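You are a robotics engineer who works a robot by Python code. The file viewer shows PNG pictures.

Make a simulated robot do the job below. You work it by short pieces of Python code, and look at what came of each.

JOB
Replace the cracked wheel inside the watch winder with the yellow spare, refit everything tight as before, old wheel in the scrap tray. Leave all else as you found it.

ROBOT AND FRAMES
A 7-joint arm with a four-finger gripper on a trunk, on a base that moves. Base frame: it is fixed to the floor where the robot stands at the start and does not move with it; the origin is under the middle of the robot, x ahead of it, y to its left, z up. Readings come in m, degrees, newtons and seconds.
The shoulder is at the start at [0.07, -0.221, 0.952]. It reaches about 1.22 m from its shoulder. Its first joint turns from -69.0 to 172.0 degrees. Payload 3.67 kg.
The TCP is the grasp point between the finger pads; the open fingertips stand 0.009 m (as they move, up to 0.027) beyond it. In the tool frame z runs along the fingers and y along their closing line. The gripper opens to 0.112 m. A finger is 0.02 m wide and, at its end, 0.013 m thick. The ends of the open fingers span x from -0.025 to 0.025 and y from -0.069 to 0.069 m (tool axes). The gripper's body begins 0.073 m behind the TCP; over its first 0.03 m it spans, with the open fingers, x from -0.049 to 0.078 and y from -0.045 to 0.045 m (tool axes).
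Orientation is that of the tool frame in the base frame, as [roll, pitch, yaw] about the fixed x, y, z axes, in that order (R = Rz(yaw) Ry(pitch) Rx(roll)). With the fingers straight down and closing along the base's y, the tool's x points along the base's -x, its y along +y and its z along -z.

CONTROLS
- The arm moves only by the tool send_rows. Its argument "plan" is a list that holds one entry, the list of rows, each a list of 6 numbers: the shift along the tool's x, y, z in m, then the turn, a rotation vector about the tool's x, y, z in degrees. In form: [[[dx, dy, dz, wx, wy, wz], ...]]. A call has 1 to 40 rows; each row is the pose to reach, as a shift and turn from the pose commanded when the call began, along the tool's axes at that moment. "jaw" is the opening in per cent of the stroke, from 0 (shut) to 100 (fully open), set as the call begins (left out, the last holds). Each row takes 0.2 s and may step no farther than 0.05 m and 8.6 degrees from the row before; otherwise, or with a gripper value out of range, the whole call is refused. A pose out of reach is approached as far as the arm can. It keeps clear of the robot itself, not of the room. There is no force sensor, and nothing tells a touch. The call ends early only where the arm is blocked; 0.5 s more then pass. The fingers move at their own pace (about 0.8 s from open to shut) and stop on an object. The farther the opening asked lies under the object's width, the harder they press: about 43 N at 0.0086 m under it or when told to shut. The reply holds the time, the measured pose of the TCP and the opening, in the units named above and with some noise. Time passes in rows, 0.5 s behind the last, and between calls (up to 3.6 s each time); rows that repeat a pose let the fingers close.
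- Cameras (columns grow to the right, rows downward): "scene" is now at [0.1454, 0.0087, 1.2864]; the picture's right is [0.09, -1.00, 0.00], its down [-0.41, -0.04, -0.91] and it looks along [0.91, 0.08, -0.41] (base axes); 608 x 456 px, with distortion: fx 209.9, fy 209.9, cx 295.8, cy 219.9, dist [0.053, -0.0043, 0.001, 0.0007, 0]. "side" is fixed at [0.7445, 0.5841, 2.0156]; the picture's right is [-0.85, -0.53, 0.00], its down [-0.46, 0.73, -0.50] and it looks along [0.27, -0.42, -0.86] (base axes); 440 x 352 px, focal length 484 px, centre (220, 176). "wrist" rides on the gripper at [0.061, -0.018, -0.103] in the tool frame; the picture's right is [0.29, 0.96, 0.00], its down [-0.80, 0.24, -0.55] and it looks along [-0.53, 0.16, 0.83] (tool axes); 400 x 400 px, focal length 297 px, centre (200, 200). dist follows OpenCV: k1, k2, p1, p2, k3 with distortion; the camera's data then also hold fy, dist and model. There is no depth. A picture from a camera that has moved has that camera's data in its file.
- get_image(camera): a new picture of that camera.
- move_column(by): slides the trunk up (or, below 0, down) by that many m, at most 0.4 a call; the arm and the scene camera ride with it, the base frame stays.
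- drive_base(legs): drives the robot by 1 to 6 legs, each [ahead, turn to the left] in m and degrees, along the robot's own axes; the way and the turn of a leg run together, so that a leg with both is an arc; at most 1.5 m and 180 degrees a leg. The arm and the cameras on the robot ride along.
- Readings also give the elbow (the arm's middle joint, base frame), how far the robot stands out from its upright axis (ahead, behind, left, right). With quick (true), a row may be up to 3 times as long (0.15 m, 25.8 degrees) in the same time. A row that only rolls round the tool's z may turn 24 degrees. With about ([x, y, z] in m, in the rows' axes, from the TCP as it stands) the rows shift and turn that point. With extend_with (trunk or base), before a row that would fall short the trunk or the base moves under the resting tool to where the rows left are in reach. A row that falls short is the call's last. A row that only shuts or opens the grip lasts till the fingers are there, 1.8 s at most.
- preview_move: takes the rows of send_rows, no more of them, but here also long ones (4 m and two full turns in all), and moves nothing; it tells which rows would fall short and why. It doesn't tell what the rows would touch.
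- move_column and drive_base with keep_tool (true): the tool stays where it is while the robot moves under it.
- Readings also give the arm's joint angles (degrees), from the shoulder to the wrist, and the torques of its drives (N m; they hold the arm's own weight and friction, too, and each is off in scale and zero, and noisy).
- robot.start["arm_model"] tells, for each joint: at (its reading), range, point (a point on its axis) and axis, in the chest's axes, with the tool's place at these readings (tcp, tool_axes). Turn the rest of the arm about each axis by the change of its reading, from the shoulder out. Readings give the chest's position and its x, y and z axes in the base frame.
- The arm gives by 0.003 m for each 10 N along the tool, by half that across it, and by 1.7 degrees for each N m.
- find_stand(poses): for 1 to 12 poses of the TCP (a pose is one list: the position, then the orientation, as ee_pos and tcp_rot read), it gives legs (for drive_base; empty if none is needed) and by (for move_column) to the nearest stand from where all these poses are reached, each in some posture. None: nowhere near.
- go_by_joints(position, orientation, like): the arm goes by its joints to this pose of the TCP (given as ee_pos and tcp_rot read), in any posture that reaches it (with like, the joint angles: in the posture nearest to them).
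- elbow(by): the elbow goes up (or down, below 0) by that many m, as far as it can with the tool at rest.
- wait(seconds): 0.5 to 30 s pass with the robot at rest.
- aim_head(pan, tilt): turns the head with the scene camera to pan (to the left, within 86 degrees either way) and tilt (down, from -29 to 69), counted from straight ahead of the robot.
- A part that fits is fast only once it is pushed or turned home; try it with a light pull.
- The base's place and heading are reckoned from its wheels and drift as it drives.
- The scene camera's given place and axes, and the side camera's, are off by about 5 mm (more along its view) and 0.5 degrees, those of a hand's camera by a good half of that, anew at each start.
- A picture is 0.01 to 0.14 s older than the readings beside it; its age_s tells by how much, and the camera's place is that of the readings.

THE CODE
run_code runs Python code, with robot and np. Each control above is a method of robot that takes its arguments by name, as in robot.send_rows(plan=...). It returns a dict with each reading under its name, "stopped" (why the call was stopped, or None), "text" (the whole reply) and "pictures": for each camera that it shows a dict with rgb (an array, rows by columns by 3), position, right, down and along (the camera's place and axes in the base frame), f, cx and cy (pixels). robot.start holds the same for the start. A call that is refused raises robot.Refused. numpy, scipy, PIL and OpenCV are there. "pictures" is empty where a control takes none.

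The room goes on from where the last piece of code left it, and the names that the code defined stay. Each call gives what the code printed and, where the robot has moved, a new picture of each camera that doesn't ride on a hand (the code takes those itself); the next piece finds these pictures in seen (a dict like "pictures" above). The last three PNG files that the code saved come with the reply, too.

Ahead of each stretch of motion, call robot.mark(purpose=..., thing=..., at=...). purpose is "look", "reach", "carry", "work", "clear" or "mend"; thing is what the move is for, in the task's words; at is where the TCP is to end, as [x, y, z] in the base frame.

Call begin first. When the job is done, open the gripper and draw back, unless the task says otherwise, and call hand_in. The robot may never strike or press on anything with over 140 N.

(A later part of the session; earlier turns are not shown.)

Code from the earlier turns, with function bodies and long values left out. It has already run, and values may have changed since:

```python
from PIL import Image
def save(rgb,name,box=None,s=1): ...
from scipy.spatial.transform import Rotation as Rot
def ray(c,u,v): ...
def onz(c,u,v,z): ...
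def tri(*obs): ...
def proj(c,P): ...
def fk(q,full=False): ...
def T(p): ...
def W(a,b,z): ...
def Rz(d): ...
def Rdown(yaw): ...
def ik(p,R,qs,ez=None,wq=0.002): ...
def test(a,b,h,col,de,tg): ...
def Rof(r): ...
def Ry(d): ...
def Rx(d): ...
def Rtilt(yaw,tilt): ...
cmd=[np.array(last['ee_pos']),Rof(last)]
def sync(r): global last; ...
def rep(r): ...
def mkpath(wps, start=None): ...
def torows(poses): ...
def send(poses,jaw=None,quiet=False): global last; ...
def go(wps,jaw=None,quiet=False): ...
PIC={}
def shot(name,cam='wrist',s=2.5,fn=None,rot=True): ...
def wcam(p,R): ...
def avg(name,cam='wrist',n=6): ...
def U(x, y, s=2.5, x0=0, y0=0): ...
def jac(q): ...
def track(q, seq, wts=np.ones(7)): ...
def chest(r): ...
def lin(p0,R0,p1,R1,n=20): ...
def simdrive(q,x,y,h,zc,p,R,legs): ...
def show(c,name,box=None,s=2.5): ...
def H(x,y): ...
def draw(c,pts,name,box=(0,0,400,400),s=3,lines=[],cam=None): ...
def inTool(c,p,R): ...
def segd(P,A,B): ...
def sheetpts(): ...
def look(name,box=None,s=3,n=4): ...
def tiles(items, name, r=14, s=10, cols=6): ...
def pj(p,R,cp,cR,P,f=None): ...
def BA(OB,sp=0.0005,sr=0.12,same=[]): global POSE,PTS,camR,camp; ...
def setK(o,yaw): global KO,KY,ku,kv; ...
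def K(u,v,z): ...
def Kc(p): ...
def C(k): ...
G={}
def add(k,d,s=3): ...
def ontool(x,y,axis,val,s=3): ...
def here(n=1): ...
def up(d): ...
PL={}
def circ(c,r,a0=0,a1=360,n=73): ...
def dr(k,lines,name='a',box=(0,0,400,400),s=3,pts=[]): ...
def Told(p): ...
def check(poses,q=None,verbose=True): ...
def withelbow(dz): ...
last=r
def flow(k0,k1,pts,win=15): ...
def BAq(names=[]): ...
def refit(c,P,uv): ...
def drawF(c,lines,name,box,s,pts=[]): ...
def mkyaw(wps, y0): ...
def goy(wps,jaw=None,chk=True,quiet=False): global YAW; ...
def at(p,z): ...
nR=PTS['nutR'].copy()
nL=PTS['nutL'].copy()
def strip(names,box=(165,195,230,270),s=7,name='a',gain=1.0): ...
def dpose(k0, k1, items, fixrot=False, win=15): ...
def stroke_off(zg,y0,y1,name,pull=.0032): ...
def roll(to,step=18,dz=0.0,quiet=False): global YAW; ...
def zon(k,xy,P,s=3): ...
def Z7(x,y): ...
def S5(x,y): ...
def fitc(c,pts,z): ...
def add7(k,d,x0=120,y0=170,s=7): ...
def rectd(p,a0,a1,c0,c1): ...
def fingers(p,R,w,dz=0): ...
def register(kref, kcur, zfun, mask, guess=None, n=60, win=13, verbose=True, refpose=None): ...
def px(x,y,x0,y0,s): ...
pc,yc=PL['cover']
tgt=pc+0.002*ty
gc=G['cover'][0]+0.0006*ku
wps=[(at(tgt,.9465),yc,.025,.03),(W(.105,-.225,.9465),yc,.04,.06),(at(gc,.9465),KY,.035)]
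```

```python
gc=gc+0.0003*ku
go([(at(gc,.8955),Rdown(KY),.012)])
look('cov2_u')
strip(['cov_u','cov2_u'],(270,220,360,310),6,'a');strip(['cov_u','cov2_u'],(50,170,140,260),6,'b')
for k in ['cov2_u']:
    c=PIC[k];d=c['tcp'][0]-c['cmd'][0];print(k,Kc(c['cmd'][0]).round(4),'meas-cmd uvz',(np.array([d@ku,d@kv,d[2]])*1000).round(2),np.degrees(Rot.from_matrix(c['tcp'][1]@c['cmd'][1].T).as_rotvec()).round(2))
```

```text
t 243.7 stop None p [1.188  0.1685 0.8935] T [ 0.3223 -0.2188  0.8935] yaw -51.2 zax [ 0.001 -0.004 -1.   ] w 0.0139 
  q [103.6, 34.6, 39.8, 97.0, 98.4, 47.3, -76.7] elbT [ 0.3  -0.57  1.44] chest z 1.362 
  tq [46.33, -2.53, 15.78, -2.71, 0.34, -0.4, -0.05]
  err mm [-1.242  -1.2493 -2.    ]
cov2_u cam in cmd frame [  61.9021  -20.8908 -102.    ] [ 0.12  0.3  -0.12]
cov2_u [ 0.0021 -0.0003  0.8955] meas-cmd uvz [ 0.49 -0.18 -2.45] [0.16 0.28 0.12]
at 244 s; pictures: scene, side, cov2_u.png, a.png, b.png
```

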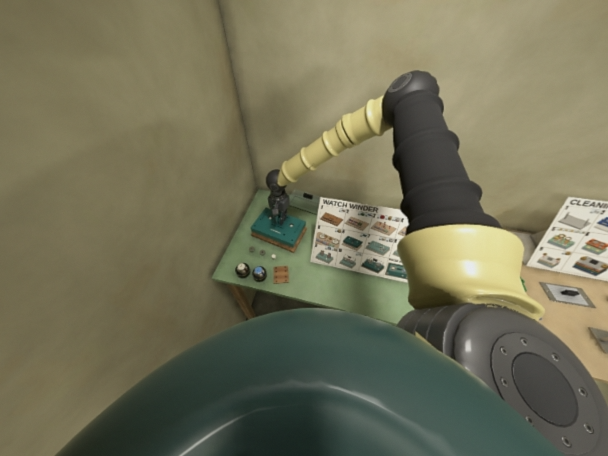

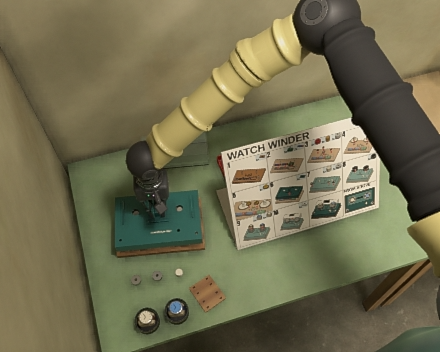

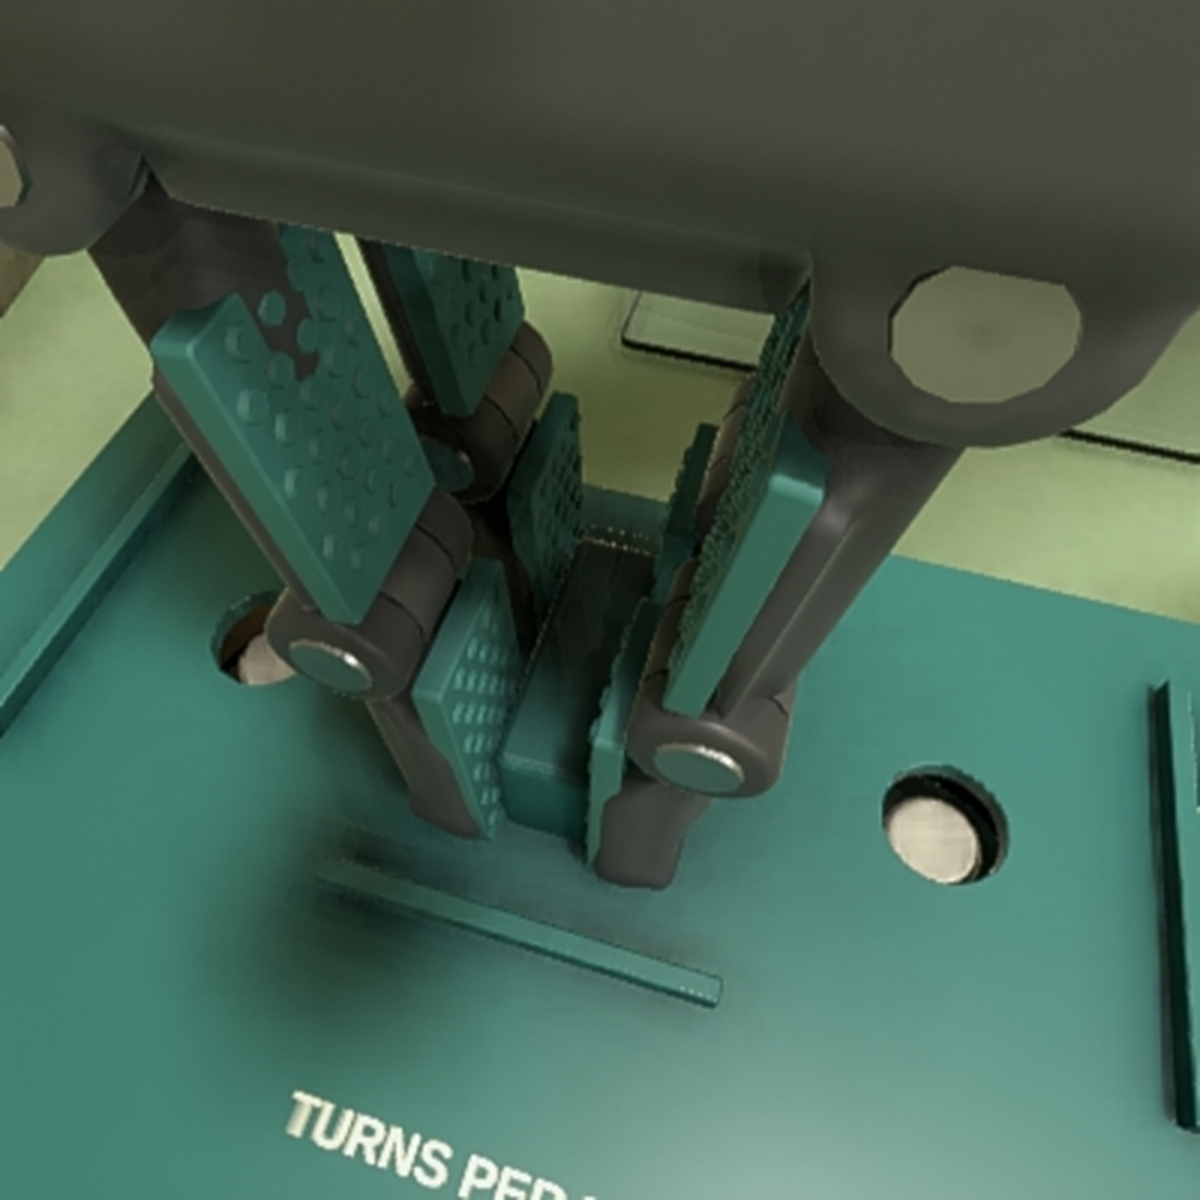

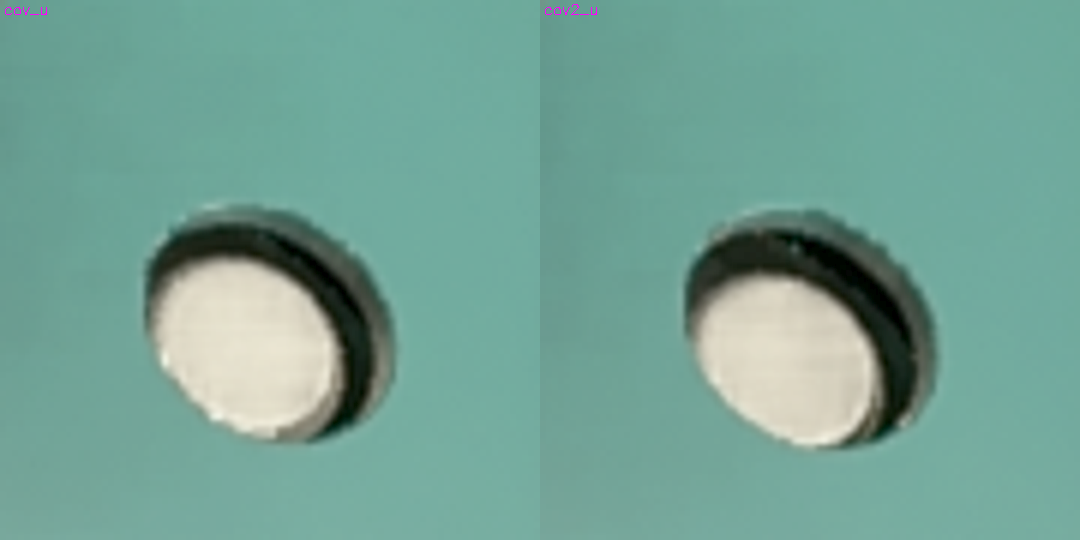

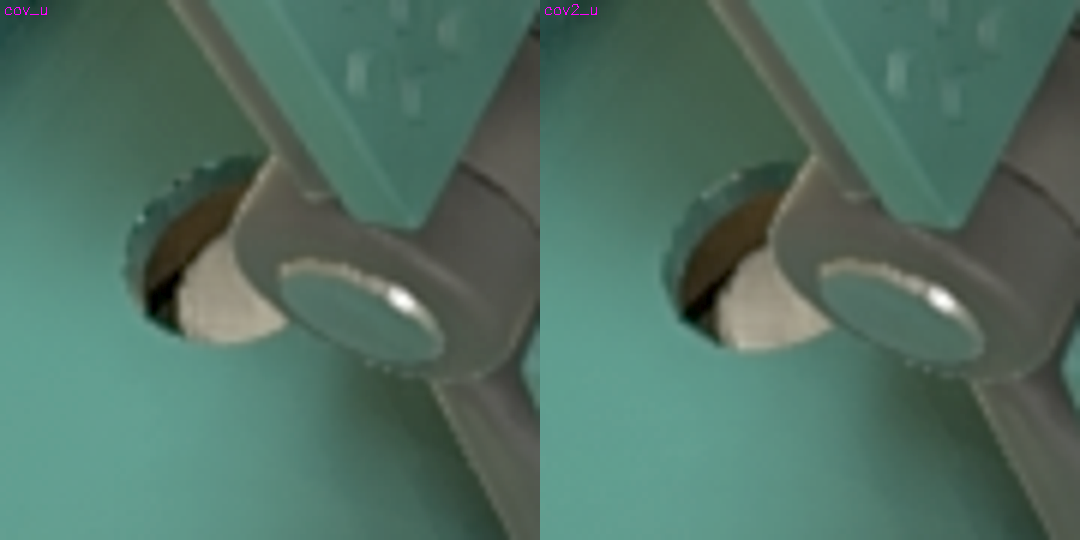

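```python
gc=gc-0.0006*ku
go([(at(gc,.892),Rdown(KY),.004),(at(gc,.8835),Rdown(KY),.003)])
look('cov2_l')
strip(['cov_l','cov2_l'],(270,220,360,310),6,'cov2_l')
```

```text
t 244.8 stop None p [1.1873 0.1697 0.8821] T [ 0.321  -0.2184  0.8821] yaw -51.2 zax [ 0.001 -0.004 -1.   ] w 0.0139 
  q [102.6, 34.3, 39.6, 96.5, 97.9, 46.5, -76.4] elbT [ 0.29 -0.57  1.43] chest z 1.362 
  tq [47.07, -3.19, 14.94, -1.88, 0.3, -0.44, 0.07]
  err mm [-1.5678 -0.5183 -1.4   ]
cov2_l cam in cmd frame [  59.4902  -21.1854 -102.2   ] [ 0.13  0.31 -0.12]
at 245 s; pictures: scene, side, cov2_l.png
```

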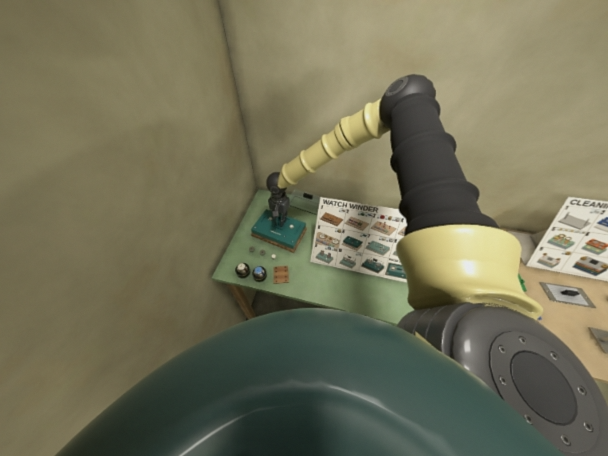

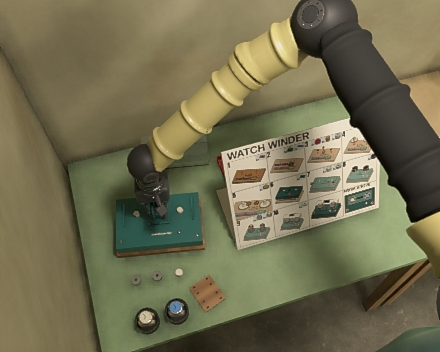

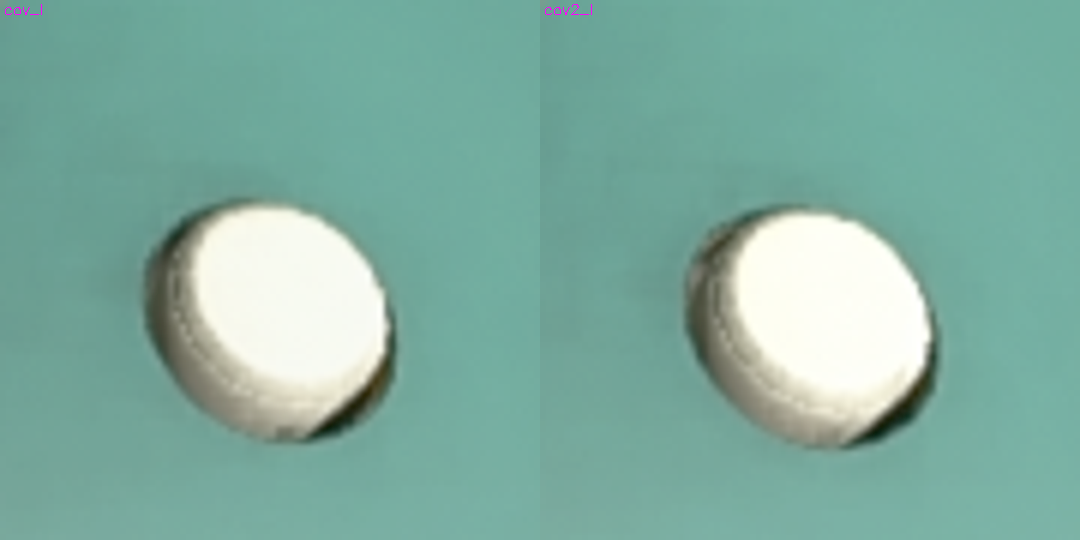

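```python
robot.mark(purpose='work',thing='cover',at=list(map(float,at(gc,.874))))
go([(at(gc,.8735),Rdown(KY),.003)])
look('cov2_s')
strip(['cov_0','cov_g','cov2_s'],(270,220,360,310),6,'cov2_s')
```

```text
t 246.0 stop None p [1.1886 0.1695 0.8759] T [ 0.3221 -0.2177  0.8759] yaw -51.1 zax [ 0.001 -0.001 -1.   ] w 0.0139 
  q [101.9, 34.0, 39.7, 95.9, 97.8, 46.1, -76.5] elbT [ 0.3  -0.57  1.43] chest z 1.3622 
  tq [41.69, -2.63, 12.86, -1.92, 0.42, -0.19, -0.42]
  err mm [-0.2678 -0.7183  2.4   ]
cov2_s cam in cmd frame [  60.9264  -21.7024 -104.9   ] [ 0.07  0.39 -0.16]
at 246 s; pictures: scene, side, cov2_s.png
```

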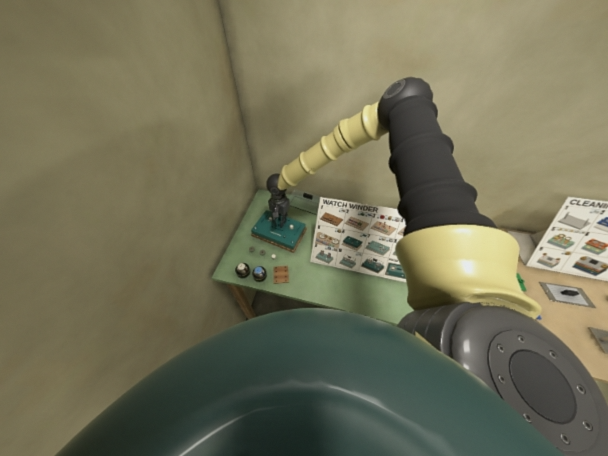

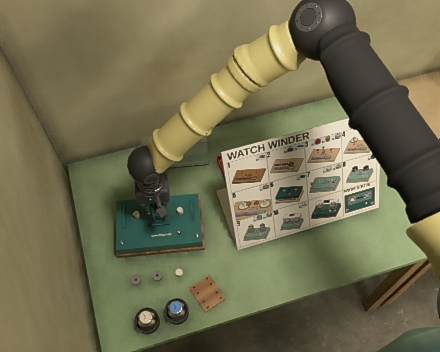

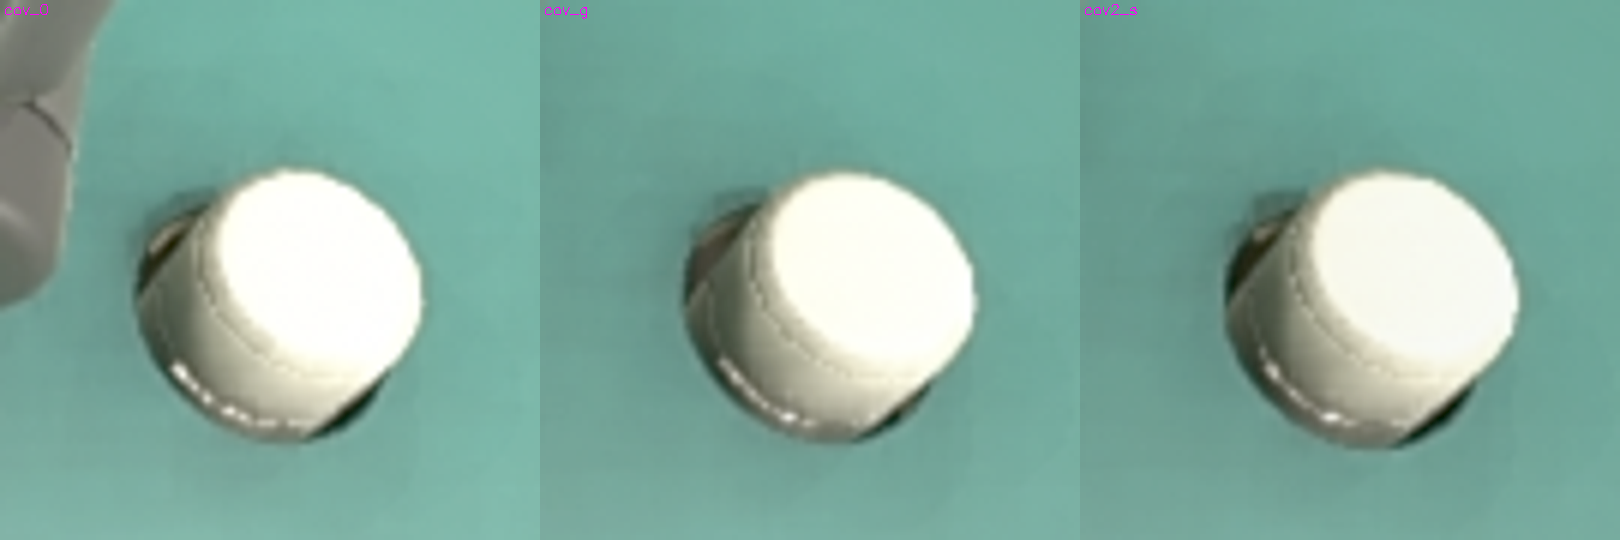

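```python
robot.mark(purpose='clear',thing='cover',at=list(map(float,at(gc,.915))))
send([(at(gc,.8765),Rdown(KY))],quiet=True)
send(here(1),jaw=23,quiet=True)
pn=PL['nutL'][0];print(Kc(pn),Kc(PL['nutR'][0]),Kc(PL['knob'][0]))
robot.mark(purpose='reach',thing='left thumb nut',at=list(map(float,pn)))
goy([(at(gc,.92),KY,.025,.015),(at(pn,.915),-5,.035,.03),(at(pn,.865),5,.025)],jaw=33)
look('nL2_h')
```

```text
[-0.1663  0.0674  0.8285] [-0.1602  0.0125  0.8285] [-0.1568 -0.0439  0.8275]
rows 11 q end [  99.   22.   44.  101.   92.   47. -112.] margin [ 65.  45. 102.  41.  65.  66.  60.] sheet clear upper/fore/hand [0.192 0.106 0.116] elbow z min 1.41
t 249.6 stop None p [1.1362 0.3432 0.8632] T [ 0.1706 -0.1179  0.8632] yaw 5.0 zax [-0.002 -0.002 -1.   ] w 0.0366 
  q [99.0, 21.6, 44.0, 100.8, 91.3, 46.9, -111.8] elbT [ 0.27 -0.45  1.41] chest z 1.3621 
  tq [46.24, 0.53, 15.41, -0.6, 0.03, -0.3, -0.01]
  err mm [-0.9183 -0.4346 -1.8   ]
nL2_h cam in cmd frame [  62.8036  -20.0371 -102.2   ] [0.32 0.53 0.  ]
at 250 s; pictures: scene, side, nL2_h.png
```

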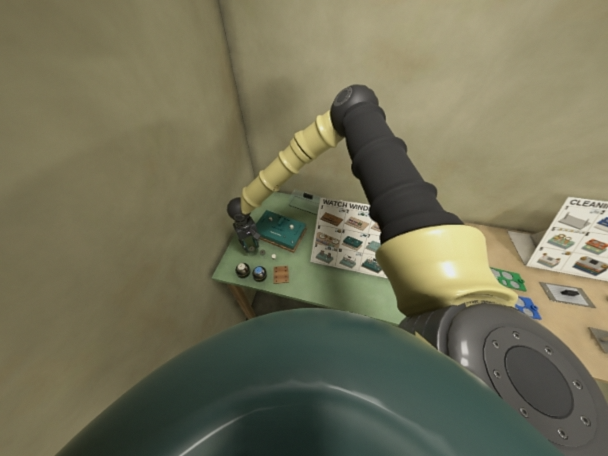

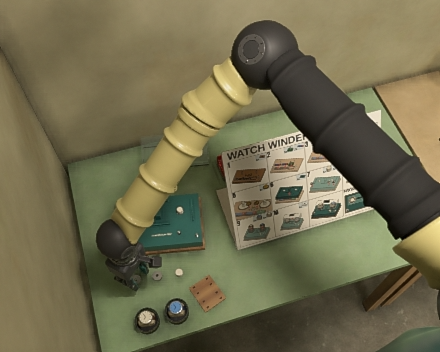

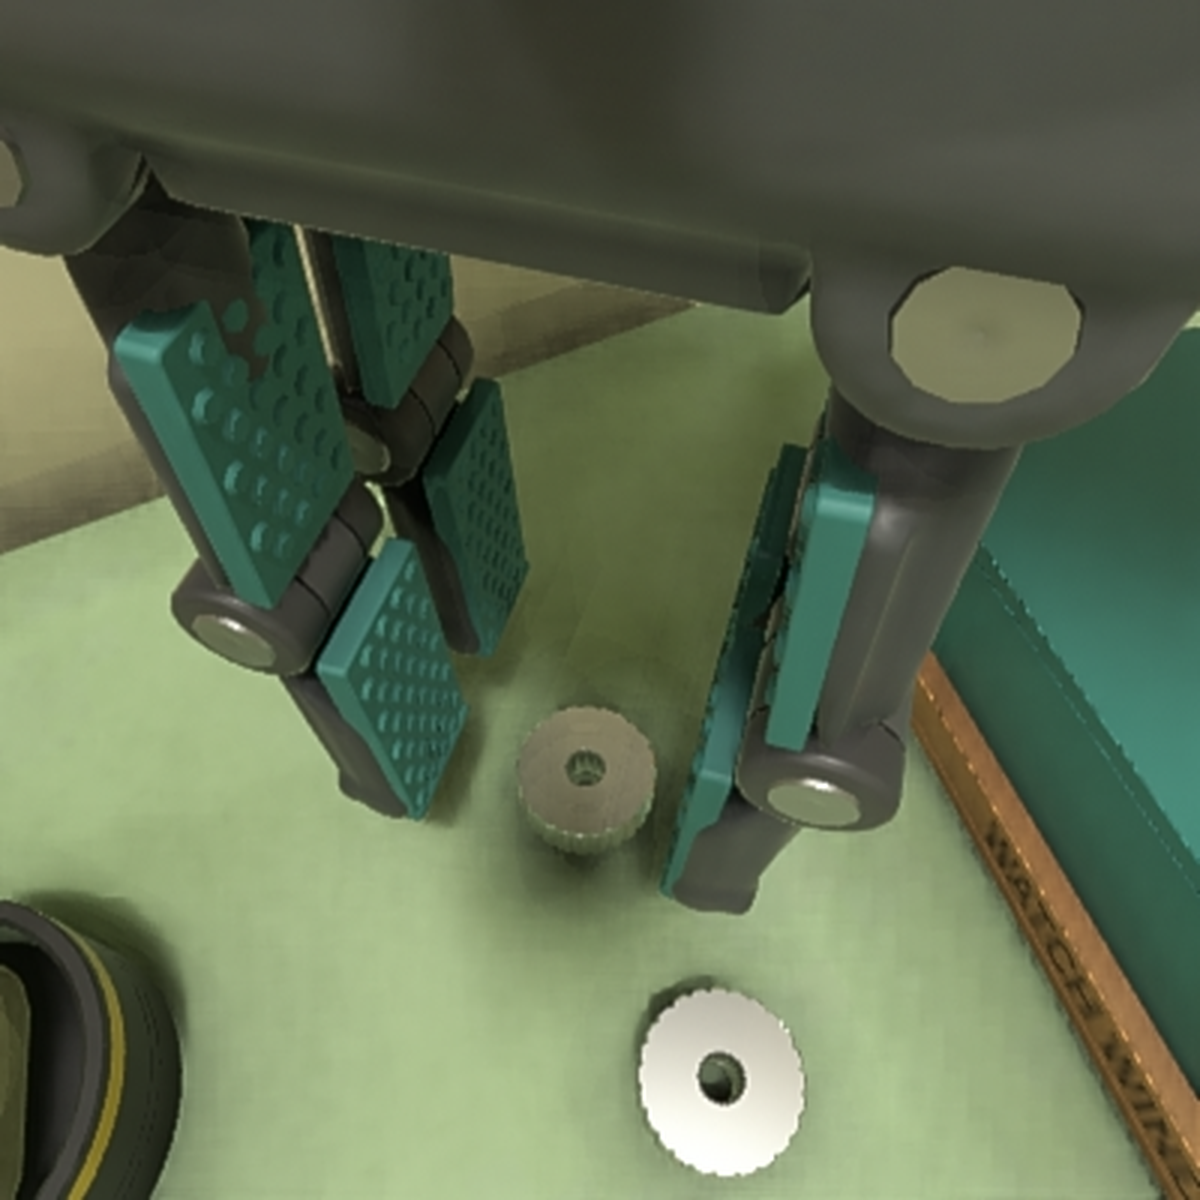

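```python
c=C('nL2_h');a=onz(c,*U(586,768,3),.8143);b=onz(c,*U(722,1079,3),.8143)
print('nutL off',(a-pn)[:2]*1000,'nutR off',(b-PL['nutR'][0])[:2]*1000)
tn=at(a,.8285) if np.linalg.norm((a-pn)[:2])<.004 else None
goy([(tn,15,.02)],chk=False)
look('nL2_0')
send(here(1),jaw=12)
look('nL2_g')
strip(['nutL_g','nutL_p','nL2_0','nL2_g'],(150,170,250,280),4,'nL2_g')
```

```text
nutL off [0.3487 0.4666] nutR off [-0.1414  0.7887]
t 250.5 stop None p [1.1362 0.3439 0.8276] T [ 0.1701 -0.1174  0.8276] yaw 14.8 zax [ 0.    -0.002 -1.   ] w 0.0366 
  q [96.0, 20.4, 43.3, 98.1, 89.9, 45.3, -121.5] elbT [ 0.27 -0.44  1.39] chest z 1.3621 
  tq [46.38, 0.99, 14.37, -0.14, 0.24, -0.67, 0.05]
  err mm [-1.267  -0.2011 -0.9   ]
nL2_0 cam in cmd frame [  64.6404  -20.3649 -103.6   ] [0.17 0.63 0.22]
t 251.1 stop None p [1.1364 0.3432 0.8265] T [ 0.1707 -0.1178  0.8265] yaw 15.2 zax [-0.002 -0.    -1.   ] w 0.0232 
  q [96.0, 20.6, 43.3, 98.3, 89.8, 45.1, -121.8] elbT [ 0.27 -0.44  1.39] chest z 1.362 
  tq [45.28, -0.51, 15.06, -0.35, 0.23, -0.33, 0.07]
  err mm [-1.067  -0.9011 -2.    ]
nL2_g cam in cmd frame [  65.5236  -20.9565 -102.7   ] [ 0.11  0.58 -0.24]
at 251 s; pictures: scene, side, nL2_0.png, nL2_g.png
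```

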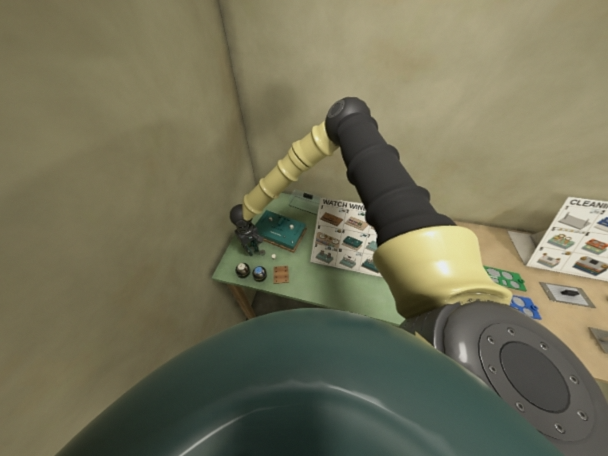

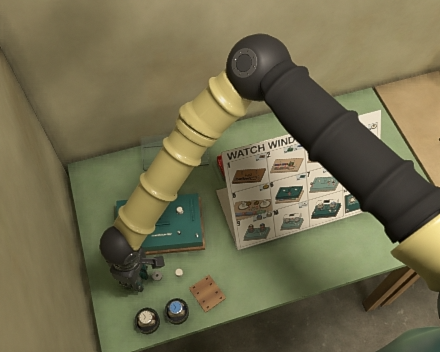

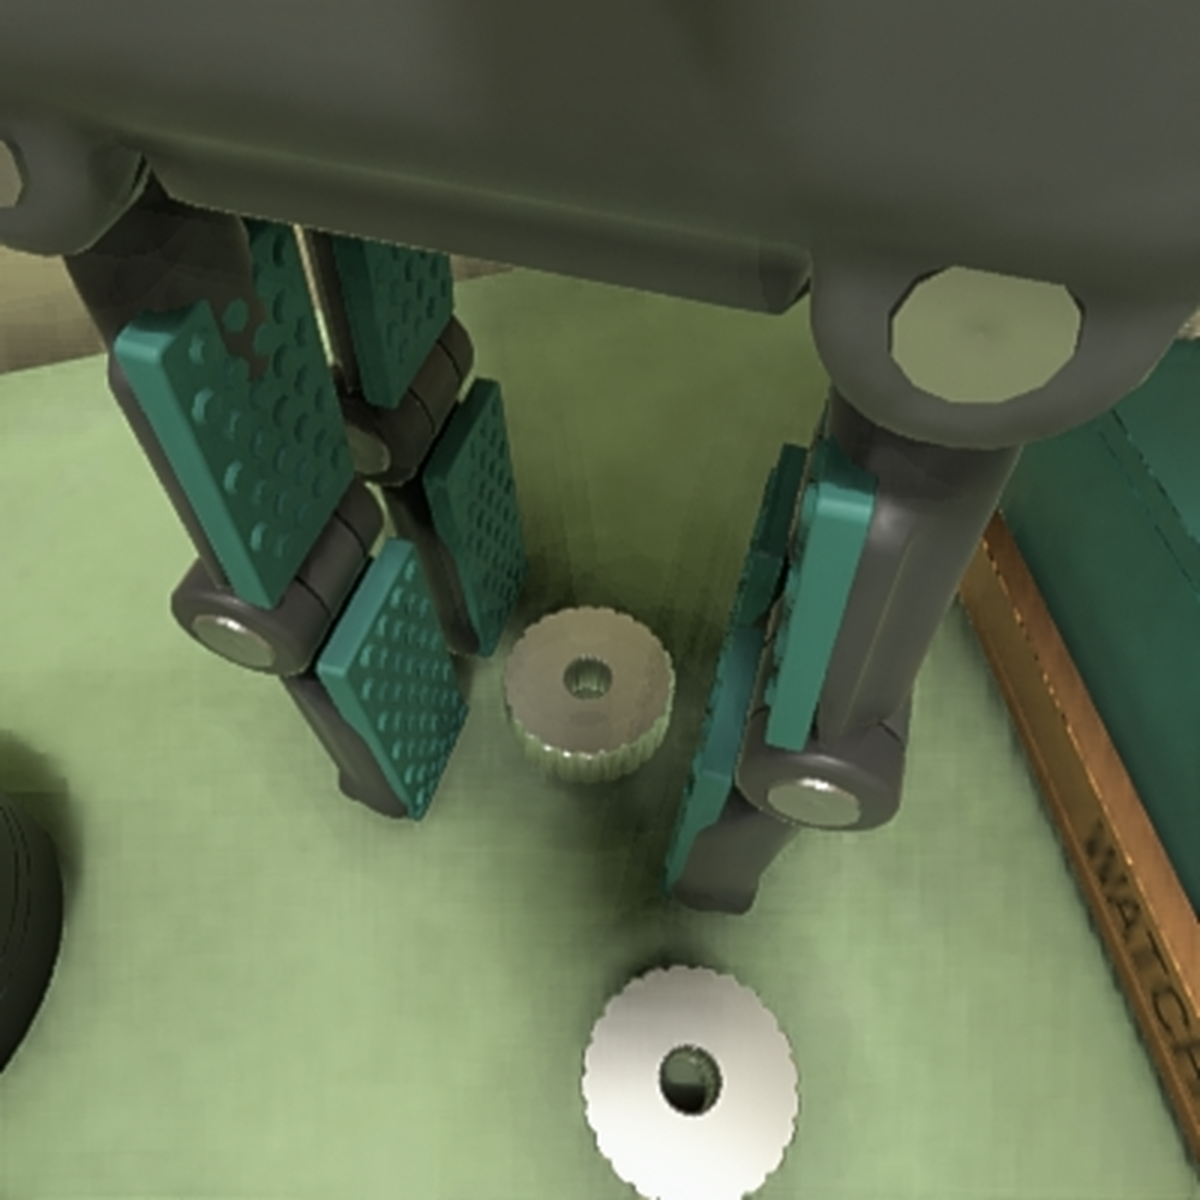

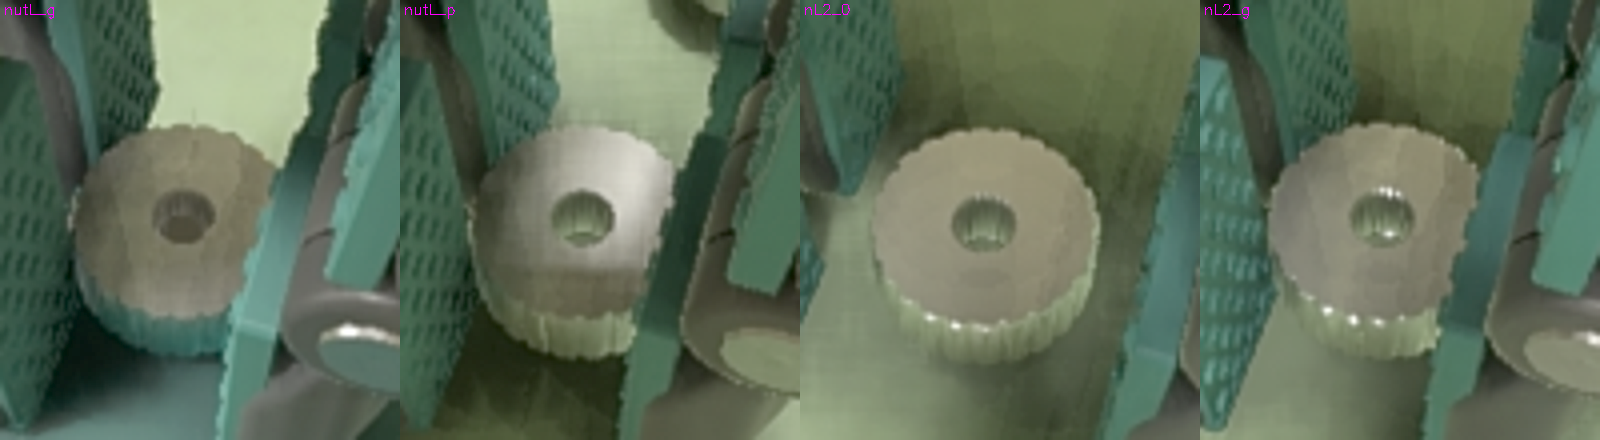

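```python
print(nL,Kc(nL),nR,Kc(nR))
robot.mark(purpose='carry',thing='left thumb nut',at=list(map(float,at(nL,.881))))
goy([(at(tn,.915),27,.03,.03),(at(nL,.917),43,.03)])
look('nL2_u')
strip(['nutR_u','nL2_u'],(150,190,250,320),6,'a',gain=1.3)
```

```text
[1.2171 0.2912 0.8628] [-0.0754  0.0972  0.8628] [1.0642 0.1696 0.8629] [-0.0758 -0.0981  0.8629]
rows 7 q end [ 101.   26.   48.   93.  100.   53. -165.] margin [68. 44. 99. 42. 64. 62.  7.] sheet clear upper/fore/hand [0.176 0.171 0.189] elbow z min 1.40
t 253.0 stop None p [1.2164 0.2912 0.9155] T [ 0.2655 -0.1064  0.9155] yaw 43.1 zax [-0.004 -0.001 -1.   ] w 0.0232 
  q [100.5, 26.0, 47.8, 93.0, 99.7, 52.6, -165.1] elbT [ 0.28 -0.49  1.42] chest z 1.362 
  tq [47.61, -0.12, 16.7, -2.36, 0.17, -0.33, -0.08]
  err mm [-0.711   0.0172 -1.5   ]
nL2_u cam in cmd frame [  63.4289  -19.1759 -103.8   ] [ 0.01  0.61 -0.16]
at 253 s; pictures: scene, side, nL2_u.png, a.png
```

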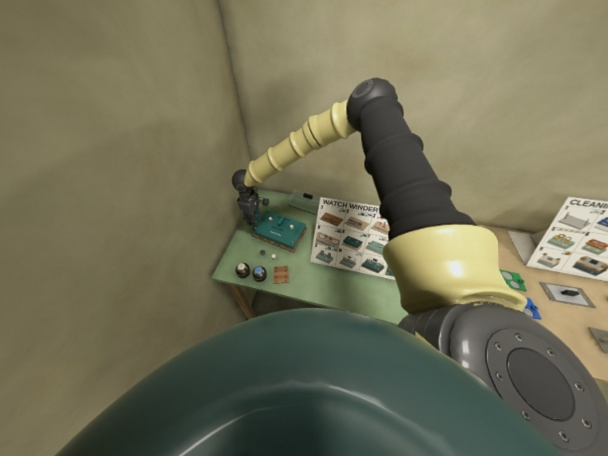

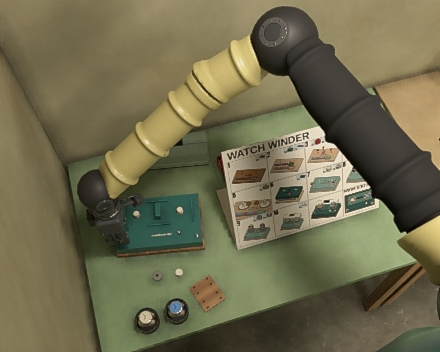

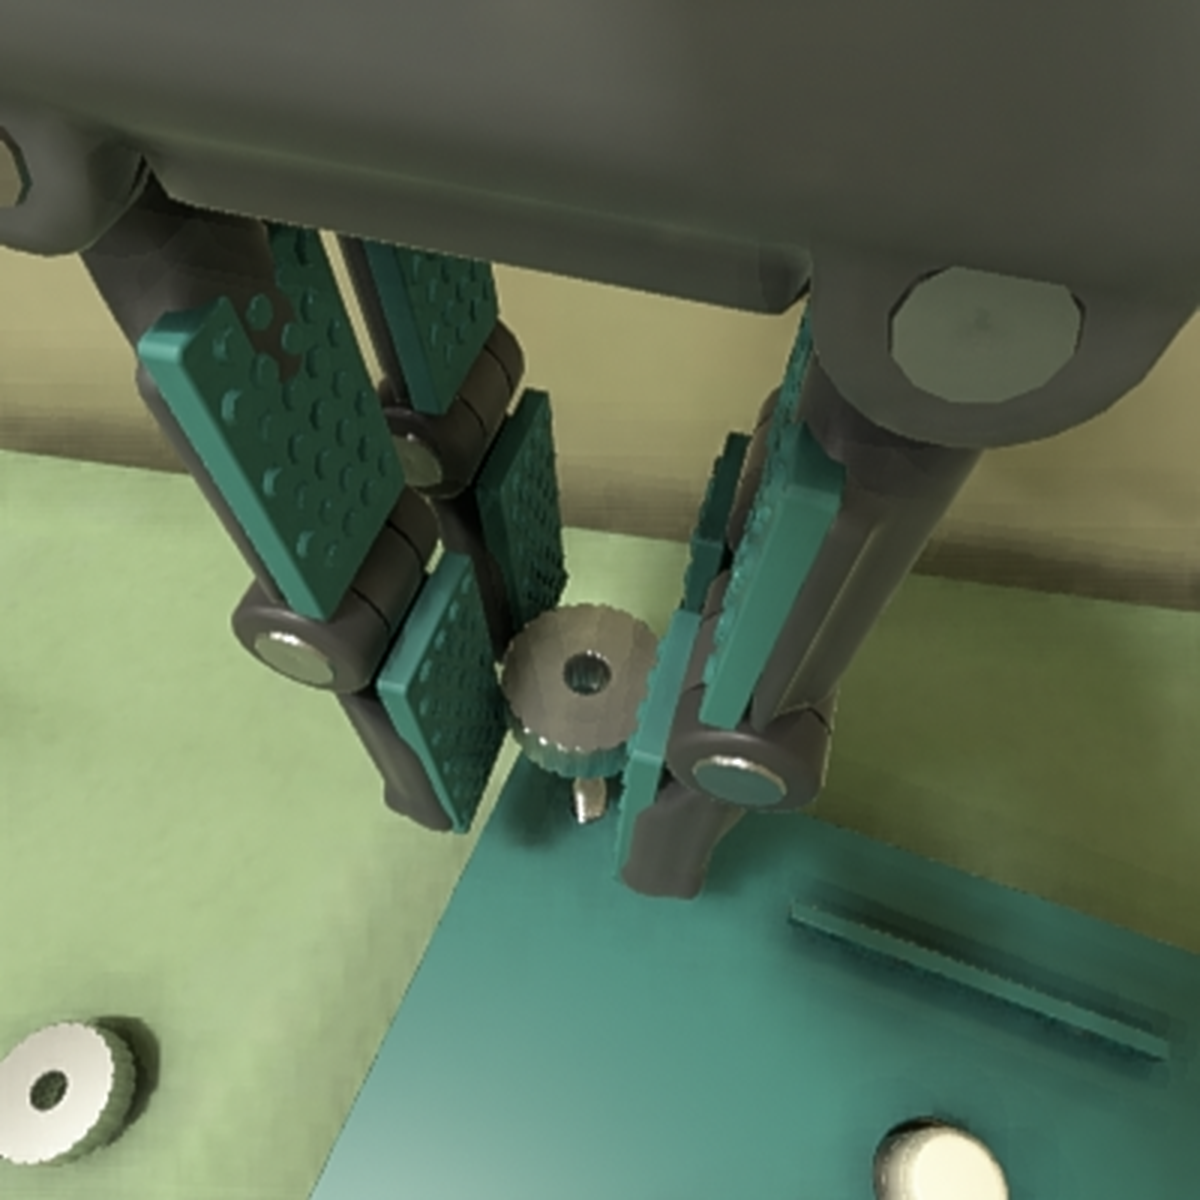

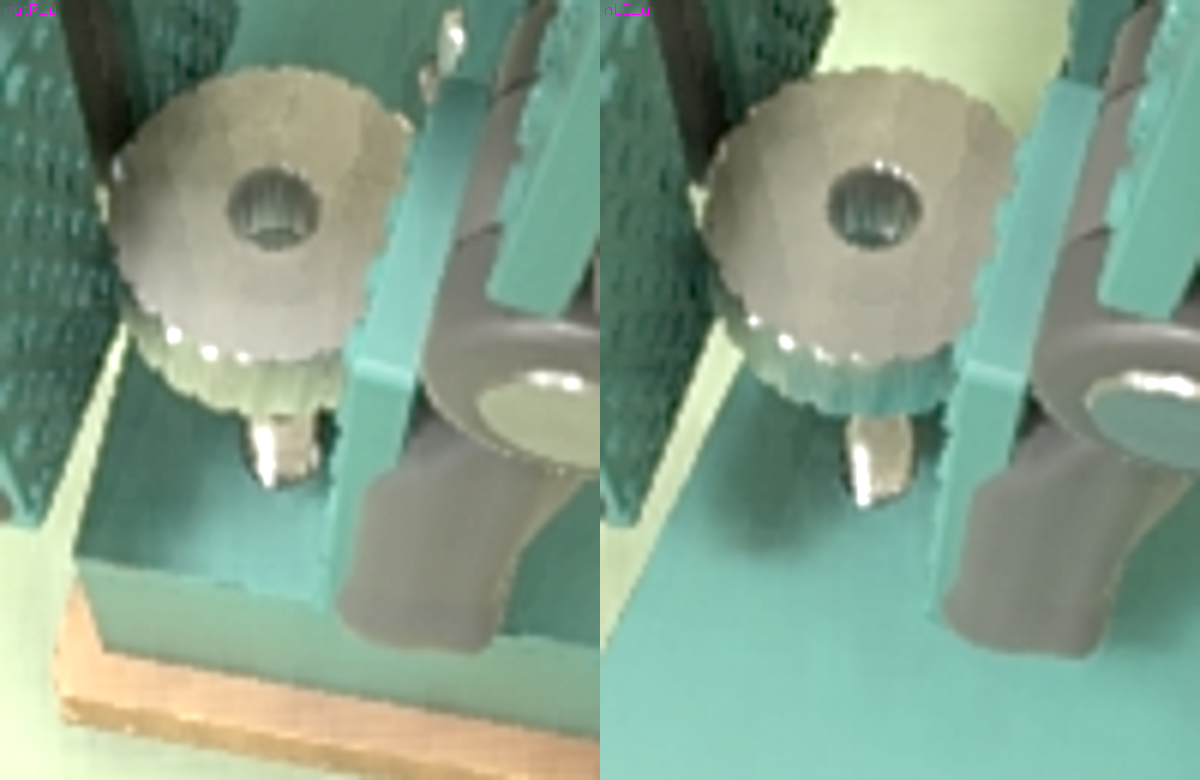

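```python
def ov(k,n,name):
    p,R=PIC[k]['cmd']
    L=[circ(at(n,.848),.0045),circ(at(n,.848),.003),circ(at(n,.859),.003),circ(p-[0,0,.0145],.0034),circ(p-[0,0,.0145],.013)]
    dr(k,L,name,(170,205,225,290),10)
    return np.array(Image.open(name+'.png'))
A=ov('nutR_u',nR,'a');B=ov('nL2_u',nL,'a')
strip(['nL2_u'],(170,205,225,290),10,'a',1.8);Cc=np.array(Image.open('a.png'))
Image.fromarray(np.hstack([A,B,Cc])).save('a.png')
print(PIC['nutR_u']['cmd'][0]-nR)
```

```text
[0.     0.     0.0469]
at 253 s; pictures: a.png
```

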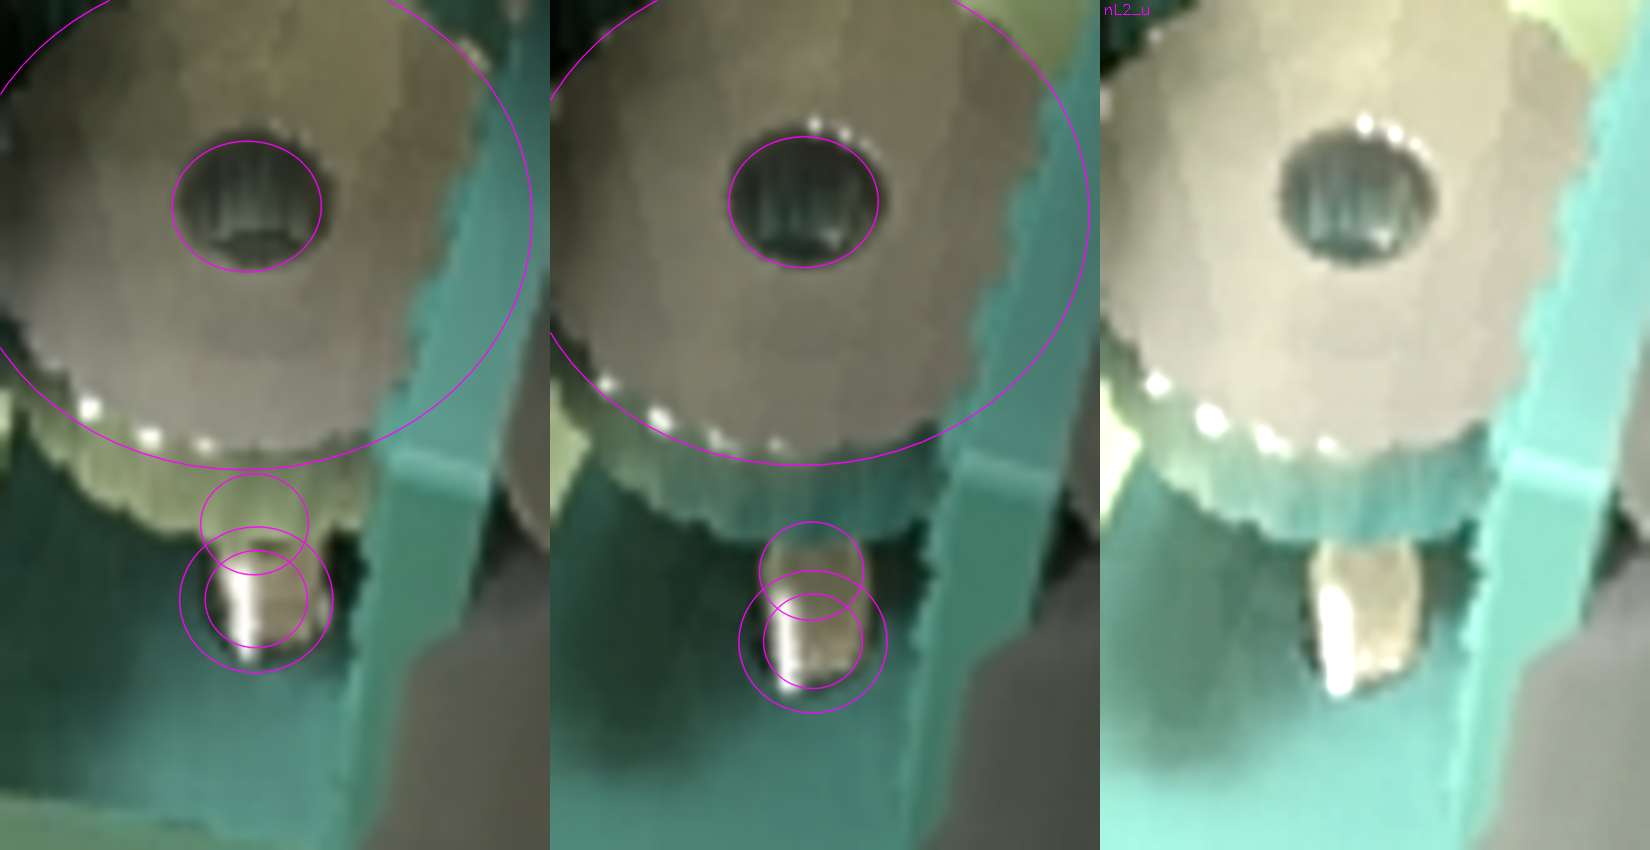

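```python
goy([(at(nL,.892),43,.012),(at(nL,.8795),43,.003)],chk=False)
look('nL2_s')
strip(['nutL_g','nutL_s3','nL2_u','nL2_s'],(160,190,235,280),6,'nL2_s',gain=1.3)
```

```text
t 254.7 stop None p [1.2158 0.2903 0.8795] T [ 0.2656 -0.1075  0.8795] yaw 43.1 zax [-0.    -0.002 -1.   ] w 0.0232 
  q [97.6, 25.0, 47.1, 91.0, 98.1, 50.6, -164.7] elbT [ 0.28 -0.48  1.4 ] chest z 1.3621 
  tq [46.2, 0.59, 13.27, -1.96, -0.25, -0.38, 0.22]
  err mm [-1.311  -0.8828  0.    ]
nL2_s cam in cmd frame [  64.3213  -17.9335 -103.3   ] [ 0.19  0.61 -0.03]
at 255 s; pictures: scene, side, nL2_s.png
```

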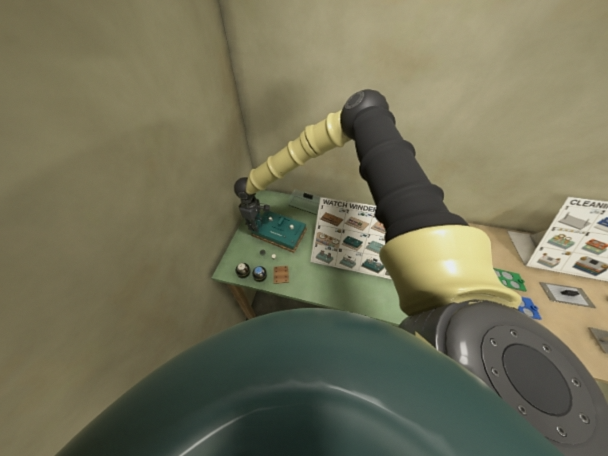

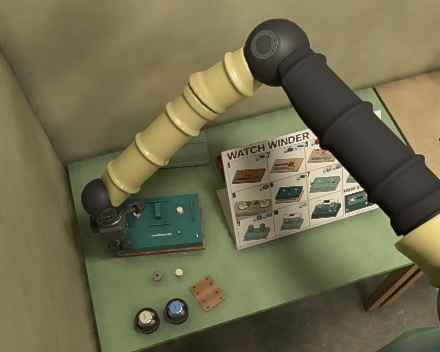

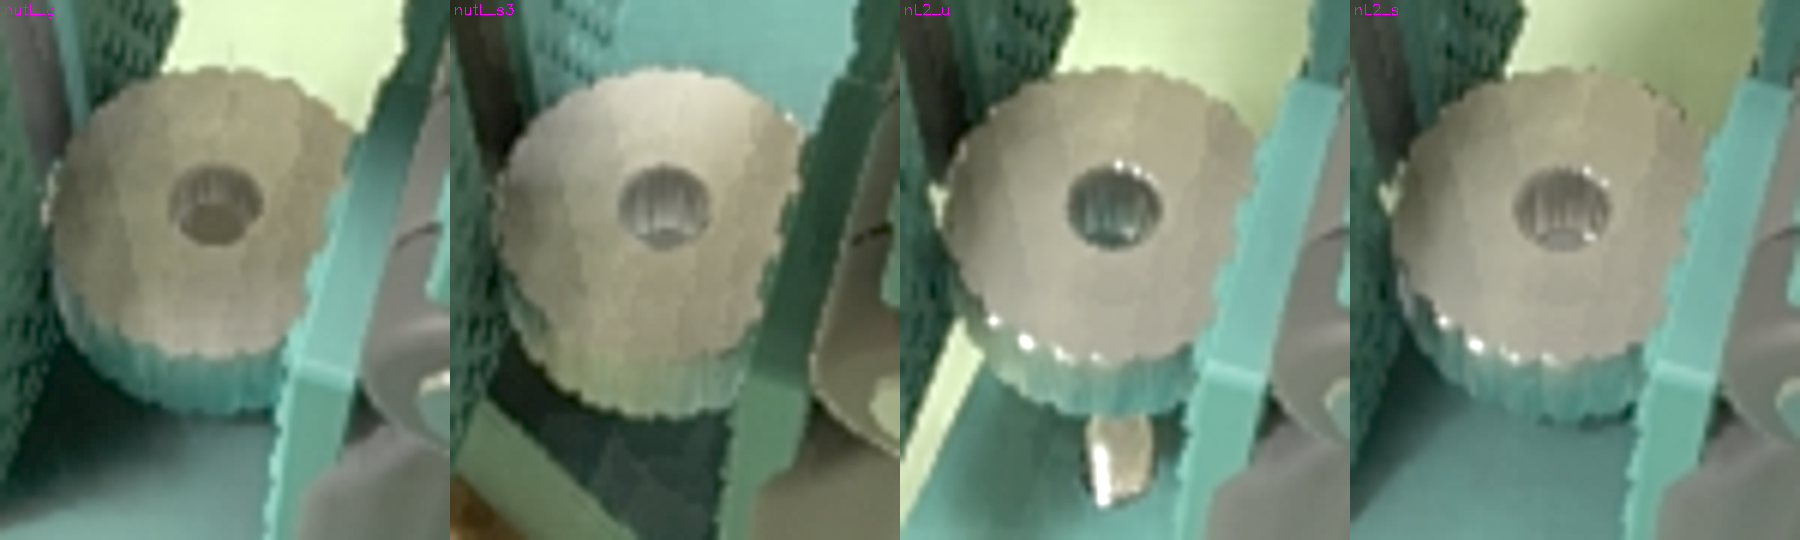

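```python
robot.mark(purpose='work',thing='left thumb nut',at=list(map(float,at(nL,.877))))
def tq7(): return last.get('joint torques',None)
print([k for k in last.keys()])
r=roll(-288,22,dz=-.001)
look('nL2_1')
strip(['nL2_s','nL2_1'],(160,190,235,280),6,'nL2_1',gain=1.3)
```

```text
['stopped', 'text', 't', 'ee_pos', 'tcp_rot', 'gripper_width', 'joint angles', 'joint torques', 'elbow', "joints allow a turn about the tool's z of", 'trunk travel left (down, up)', 'robot x, y, heading', 'stands out', 'chest position', 'chest axes', 'head pan, tilt', 'pictures']
t 258.3 stop None p [1.2152 0.2907 0.879 ] T [ 0.2649 -0.1076  0.879 ] yaw 71.9 zax [ 0.001  0.002 -1.   ] w 0.0232 
  q [112.7, -2.0, 10.2, 91.2, 157.6, 23.2, 132.6] elbT [ 0.16 -0.3   1.53] chest z 1.3582 
  tq [47.85, 3.57, 2.09, -6.43, -0.04, 0.03, -0.01]
  err mm [-1.911  -0.4828  0.5   ]
nL2_1 cam in cmd frame [  63.5197  -16.7368 -102.3   ] [0.22 0.45 0.13]
at 258 s; pictures: scene, side, nL2_1.png
```

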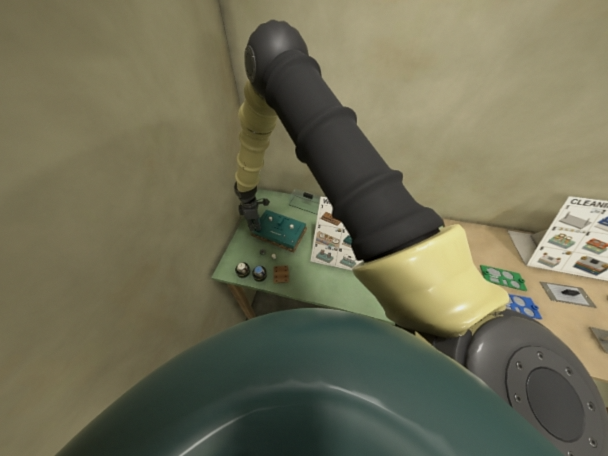

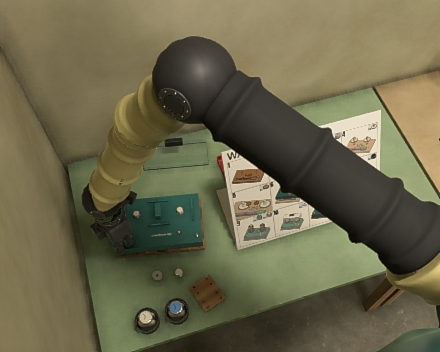

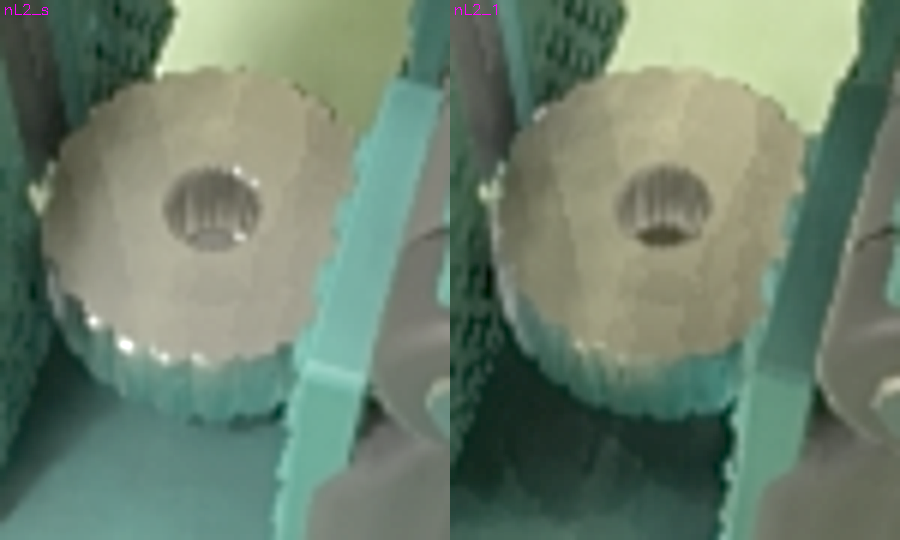

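```python
def stroke_on(zg,y0,y1,name,press=.0017,step=22):
    r=send(here(1),jaw=31,quiet=True)
    r=roll(y0,23.5,dz=zg-cmd[0][2],quiet=True)
    r=send(here(1),jaw=12,quiet=True);z0=r['ee_pos'][2]
    look(name+'g',(100,130,300,330),5)
    r=roll(y1,step,dz=-press);c=look(name,(100,130,300,330),5)
    print('sink by reading %.1f mm'%((z0-r['ee_pos'][2])*1000))
stroke_on(.880,43,-288,'nL2_2')
strip(['nutL_g','nutL_1','nutL_s0','nutL_s1','nutL_s2','nutL_s3'],(180,210,212,242),9,'a',gain=1.3)
strip(['nL2_s','nL2_1','nL2_2g','nL2_2'],(180,210,212,242),9,'b',gain=1.3)
A=np.array(Image.open('a.png'));B=np.array(Image.open('b.png'));Image.fromarray(np.vstack([A,np.pad(B,((0,0),(0,A.shape[1]-B.shape[1]),(0,0)))])).save('a.png')
import os
for f in ['b.png','nL2_2.png','nL2_2g.png']: os.remove(f)
```

```text
nL2_2g cam in cmd frame [  63.7066  -19.3271 -102.2   ] [-0.12  0.48  0.17]
t 266.8 stop None p [1.217  0.2909 0.8778] T [ 0.2661 -0.1063  0.8778] yaw 71.7 zax [ 0.003  0.003 -1.   ] w 0.0219 
  q [112.1, 0.3, 12.6, 91.1, 150.5, 24.1, 137.9] elbT [ 0.17 -0.32  1.52] chest z 1.3621 
  tq [45.84, 2.81, 4.01, -4.46, 0.45, 0.14, -0.06]
  err mm [-0.111  -0.2828 -0.5   ]
nL2_2 cam in cmd frame [  64.3684  -16.0663 -103.8   ] [0.11 0.26 0.21]
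sink by reading 1.6 mm
at 267 s; pictures: scene, side, a.png
```

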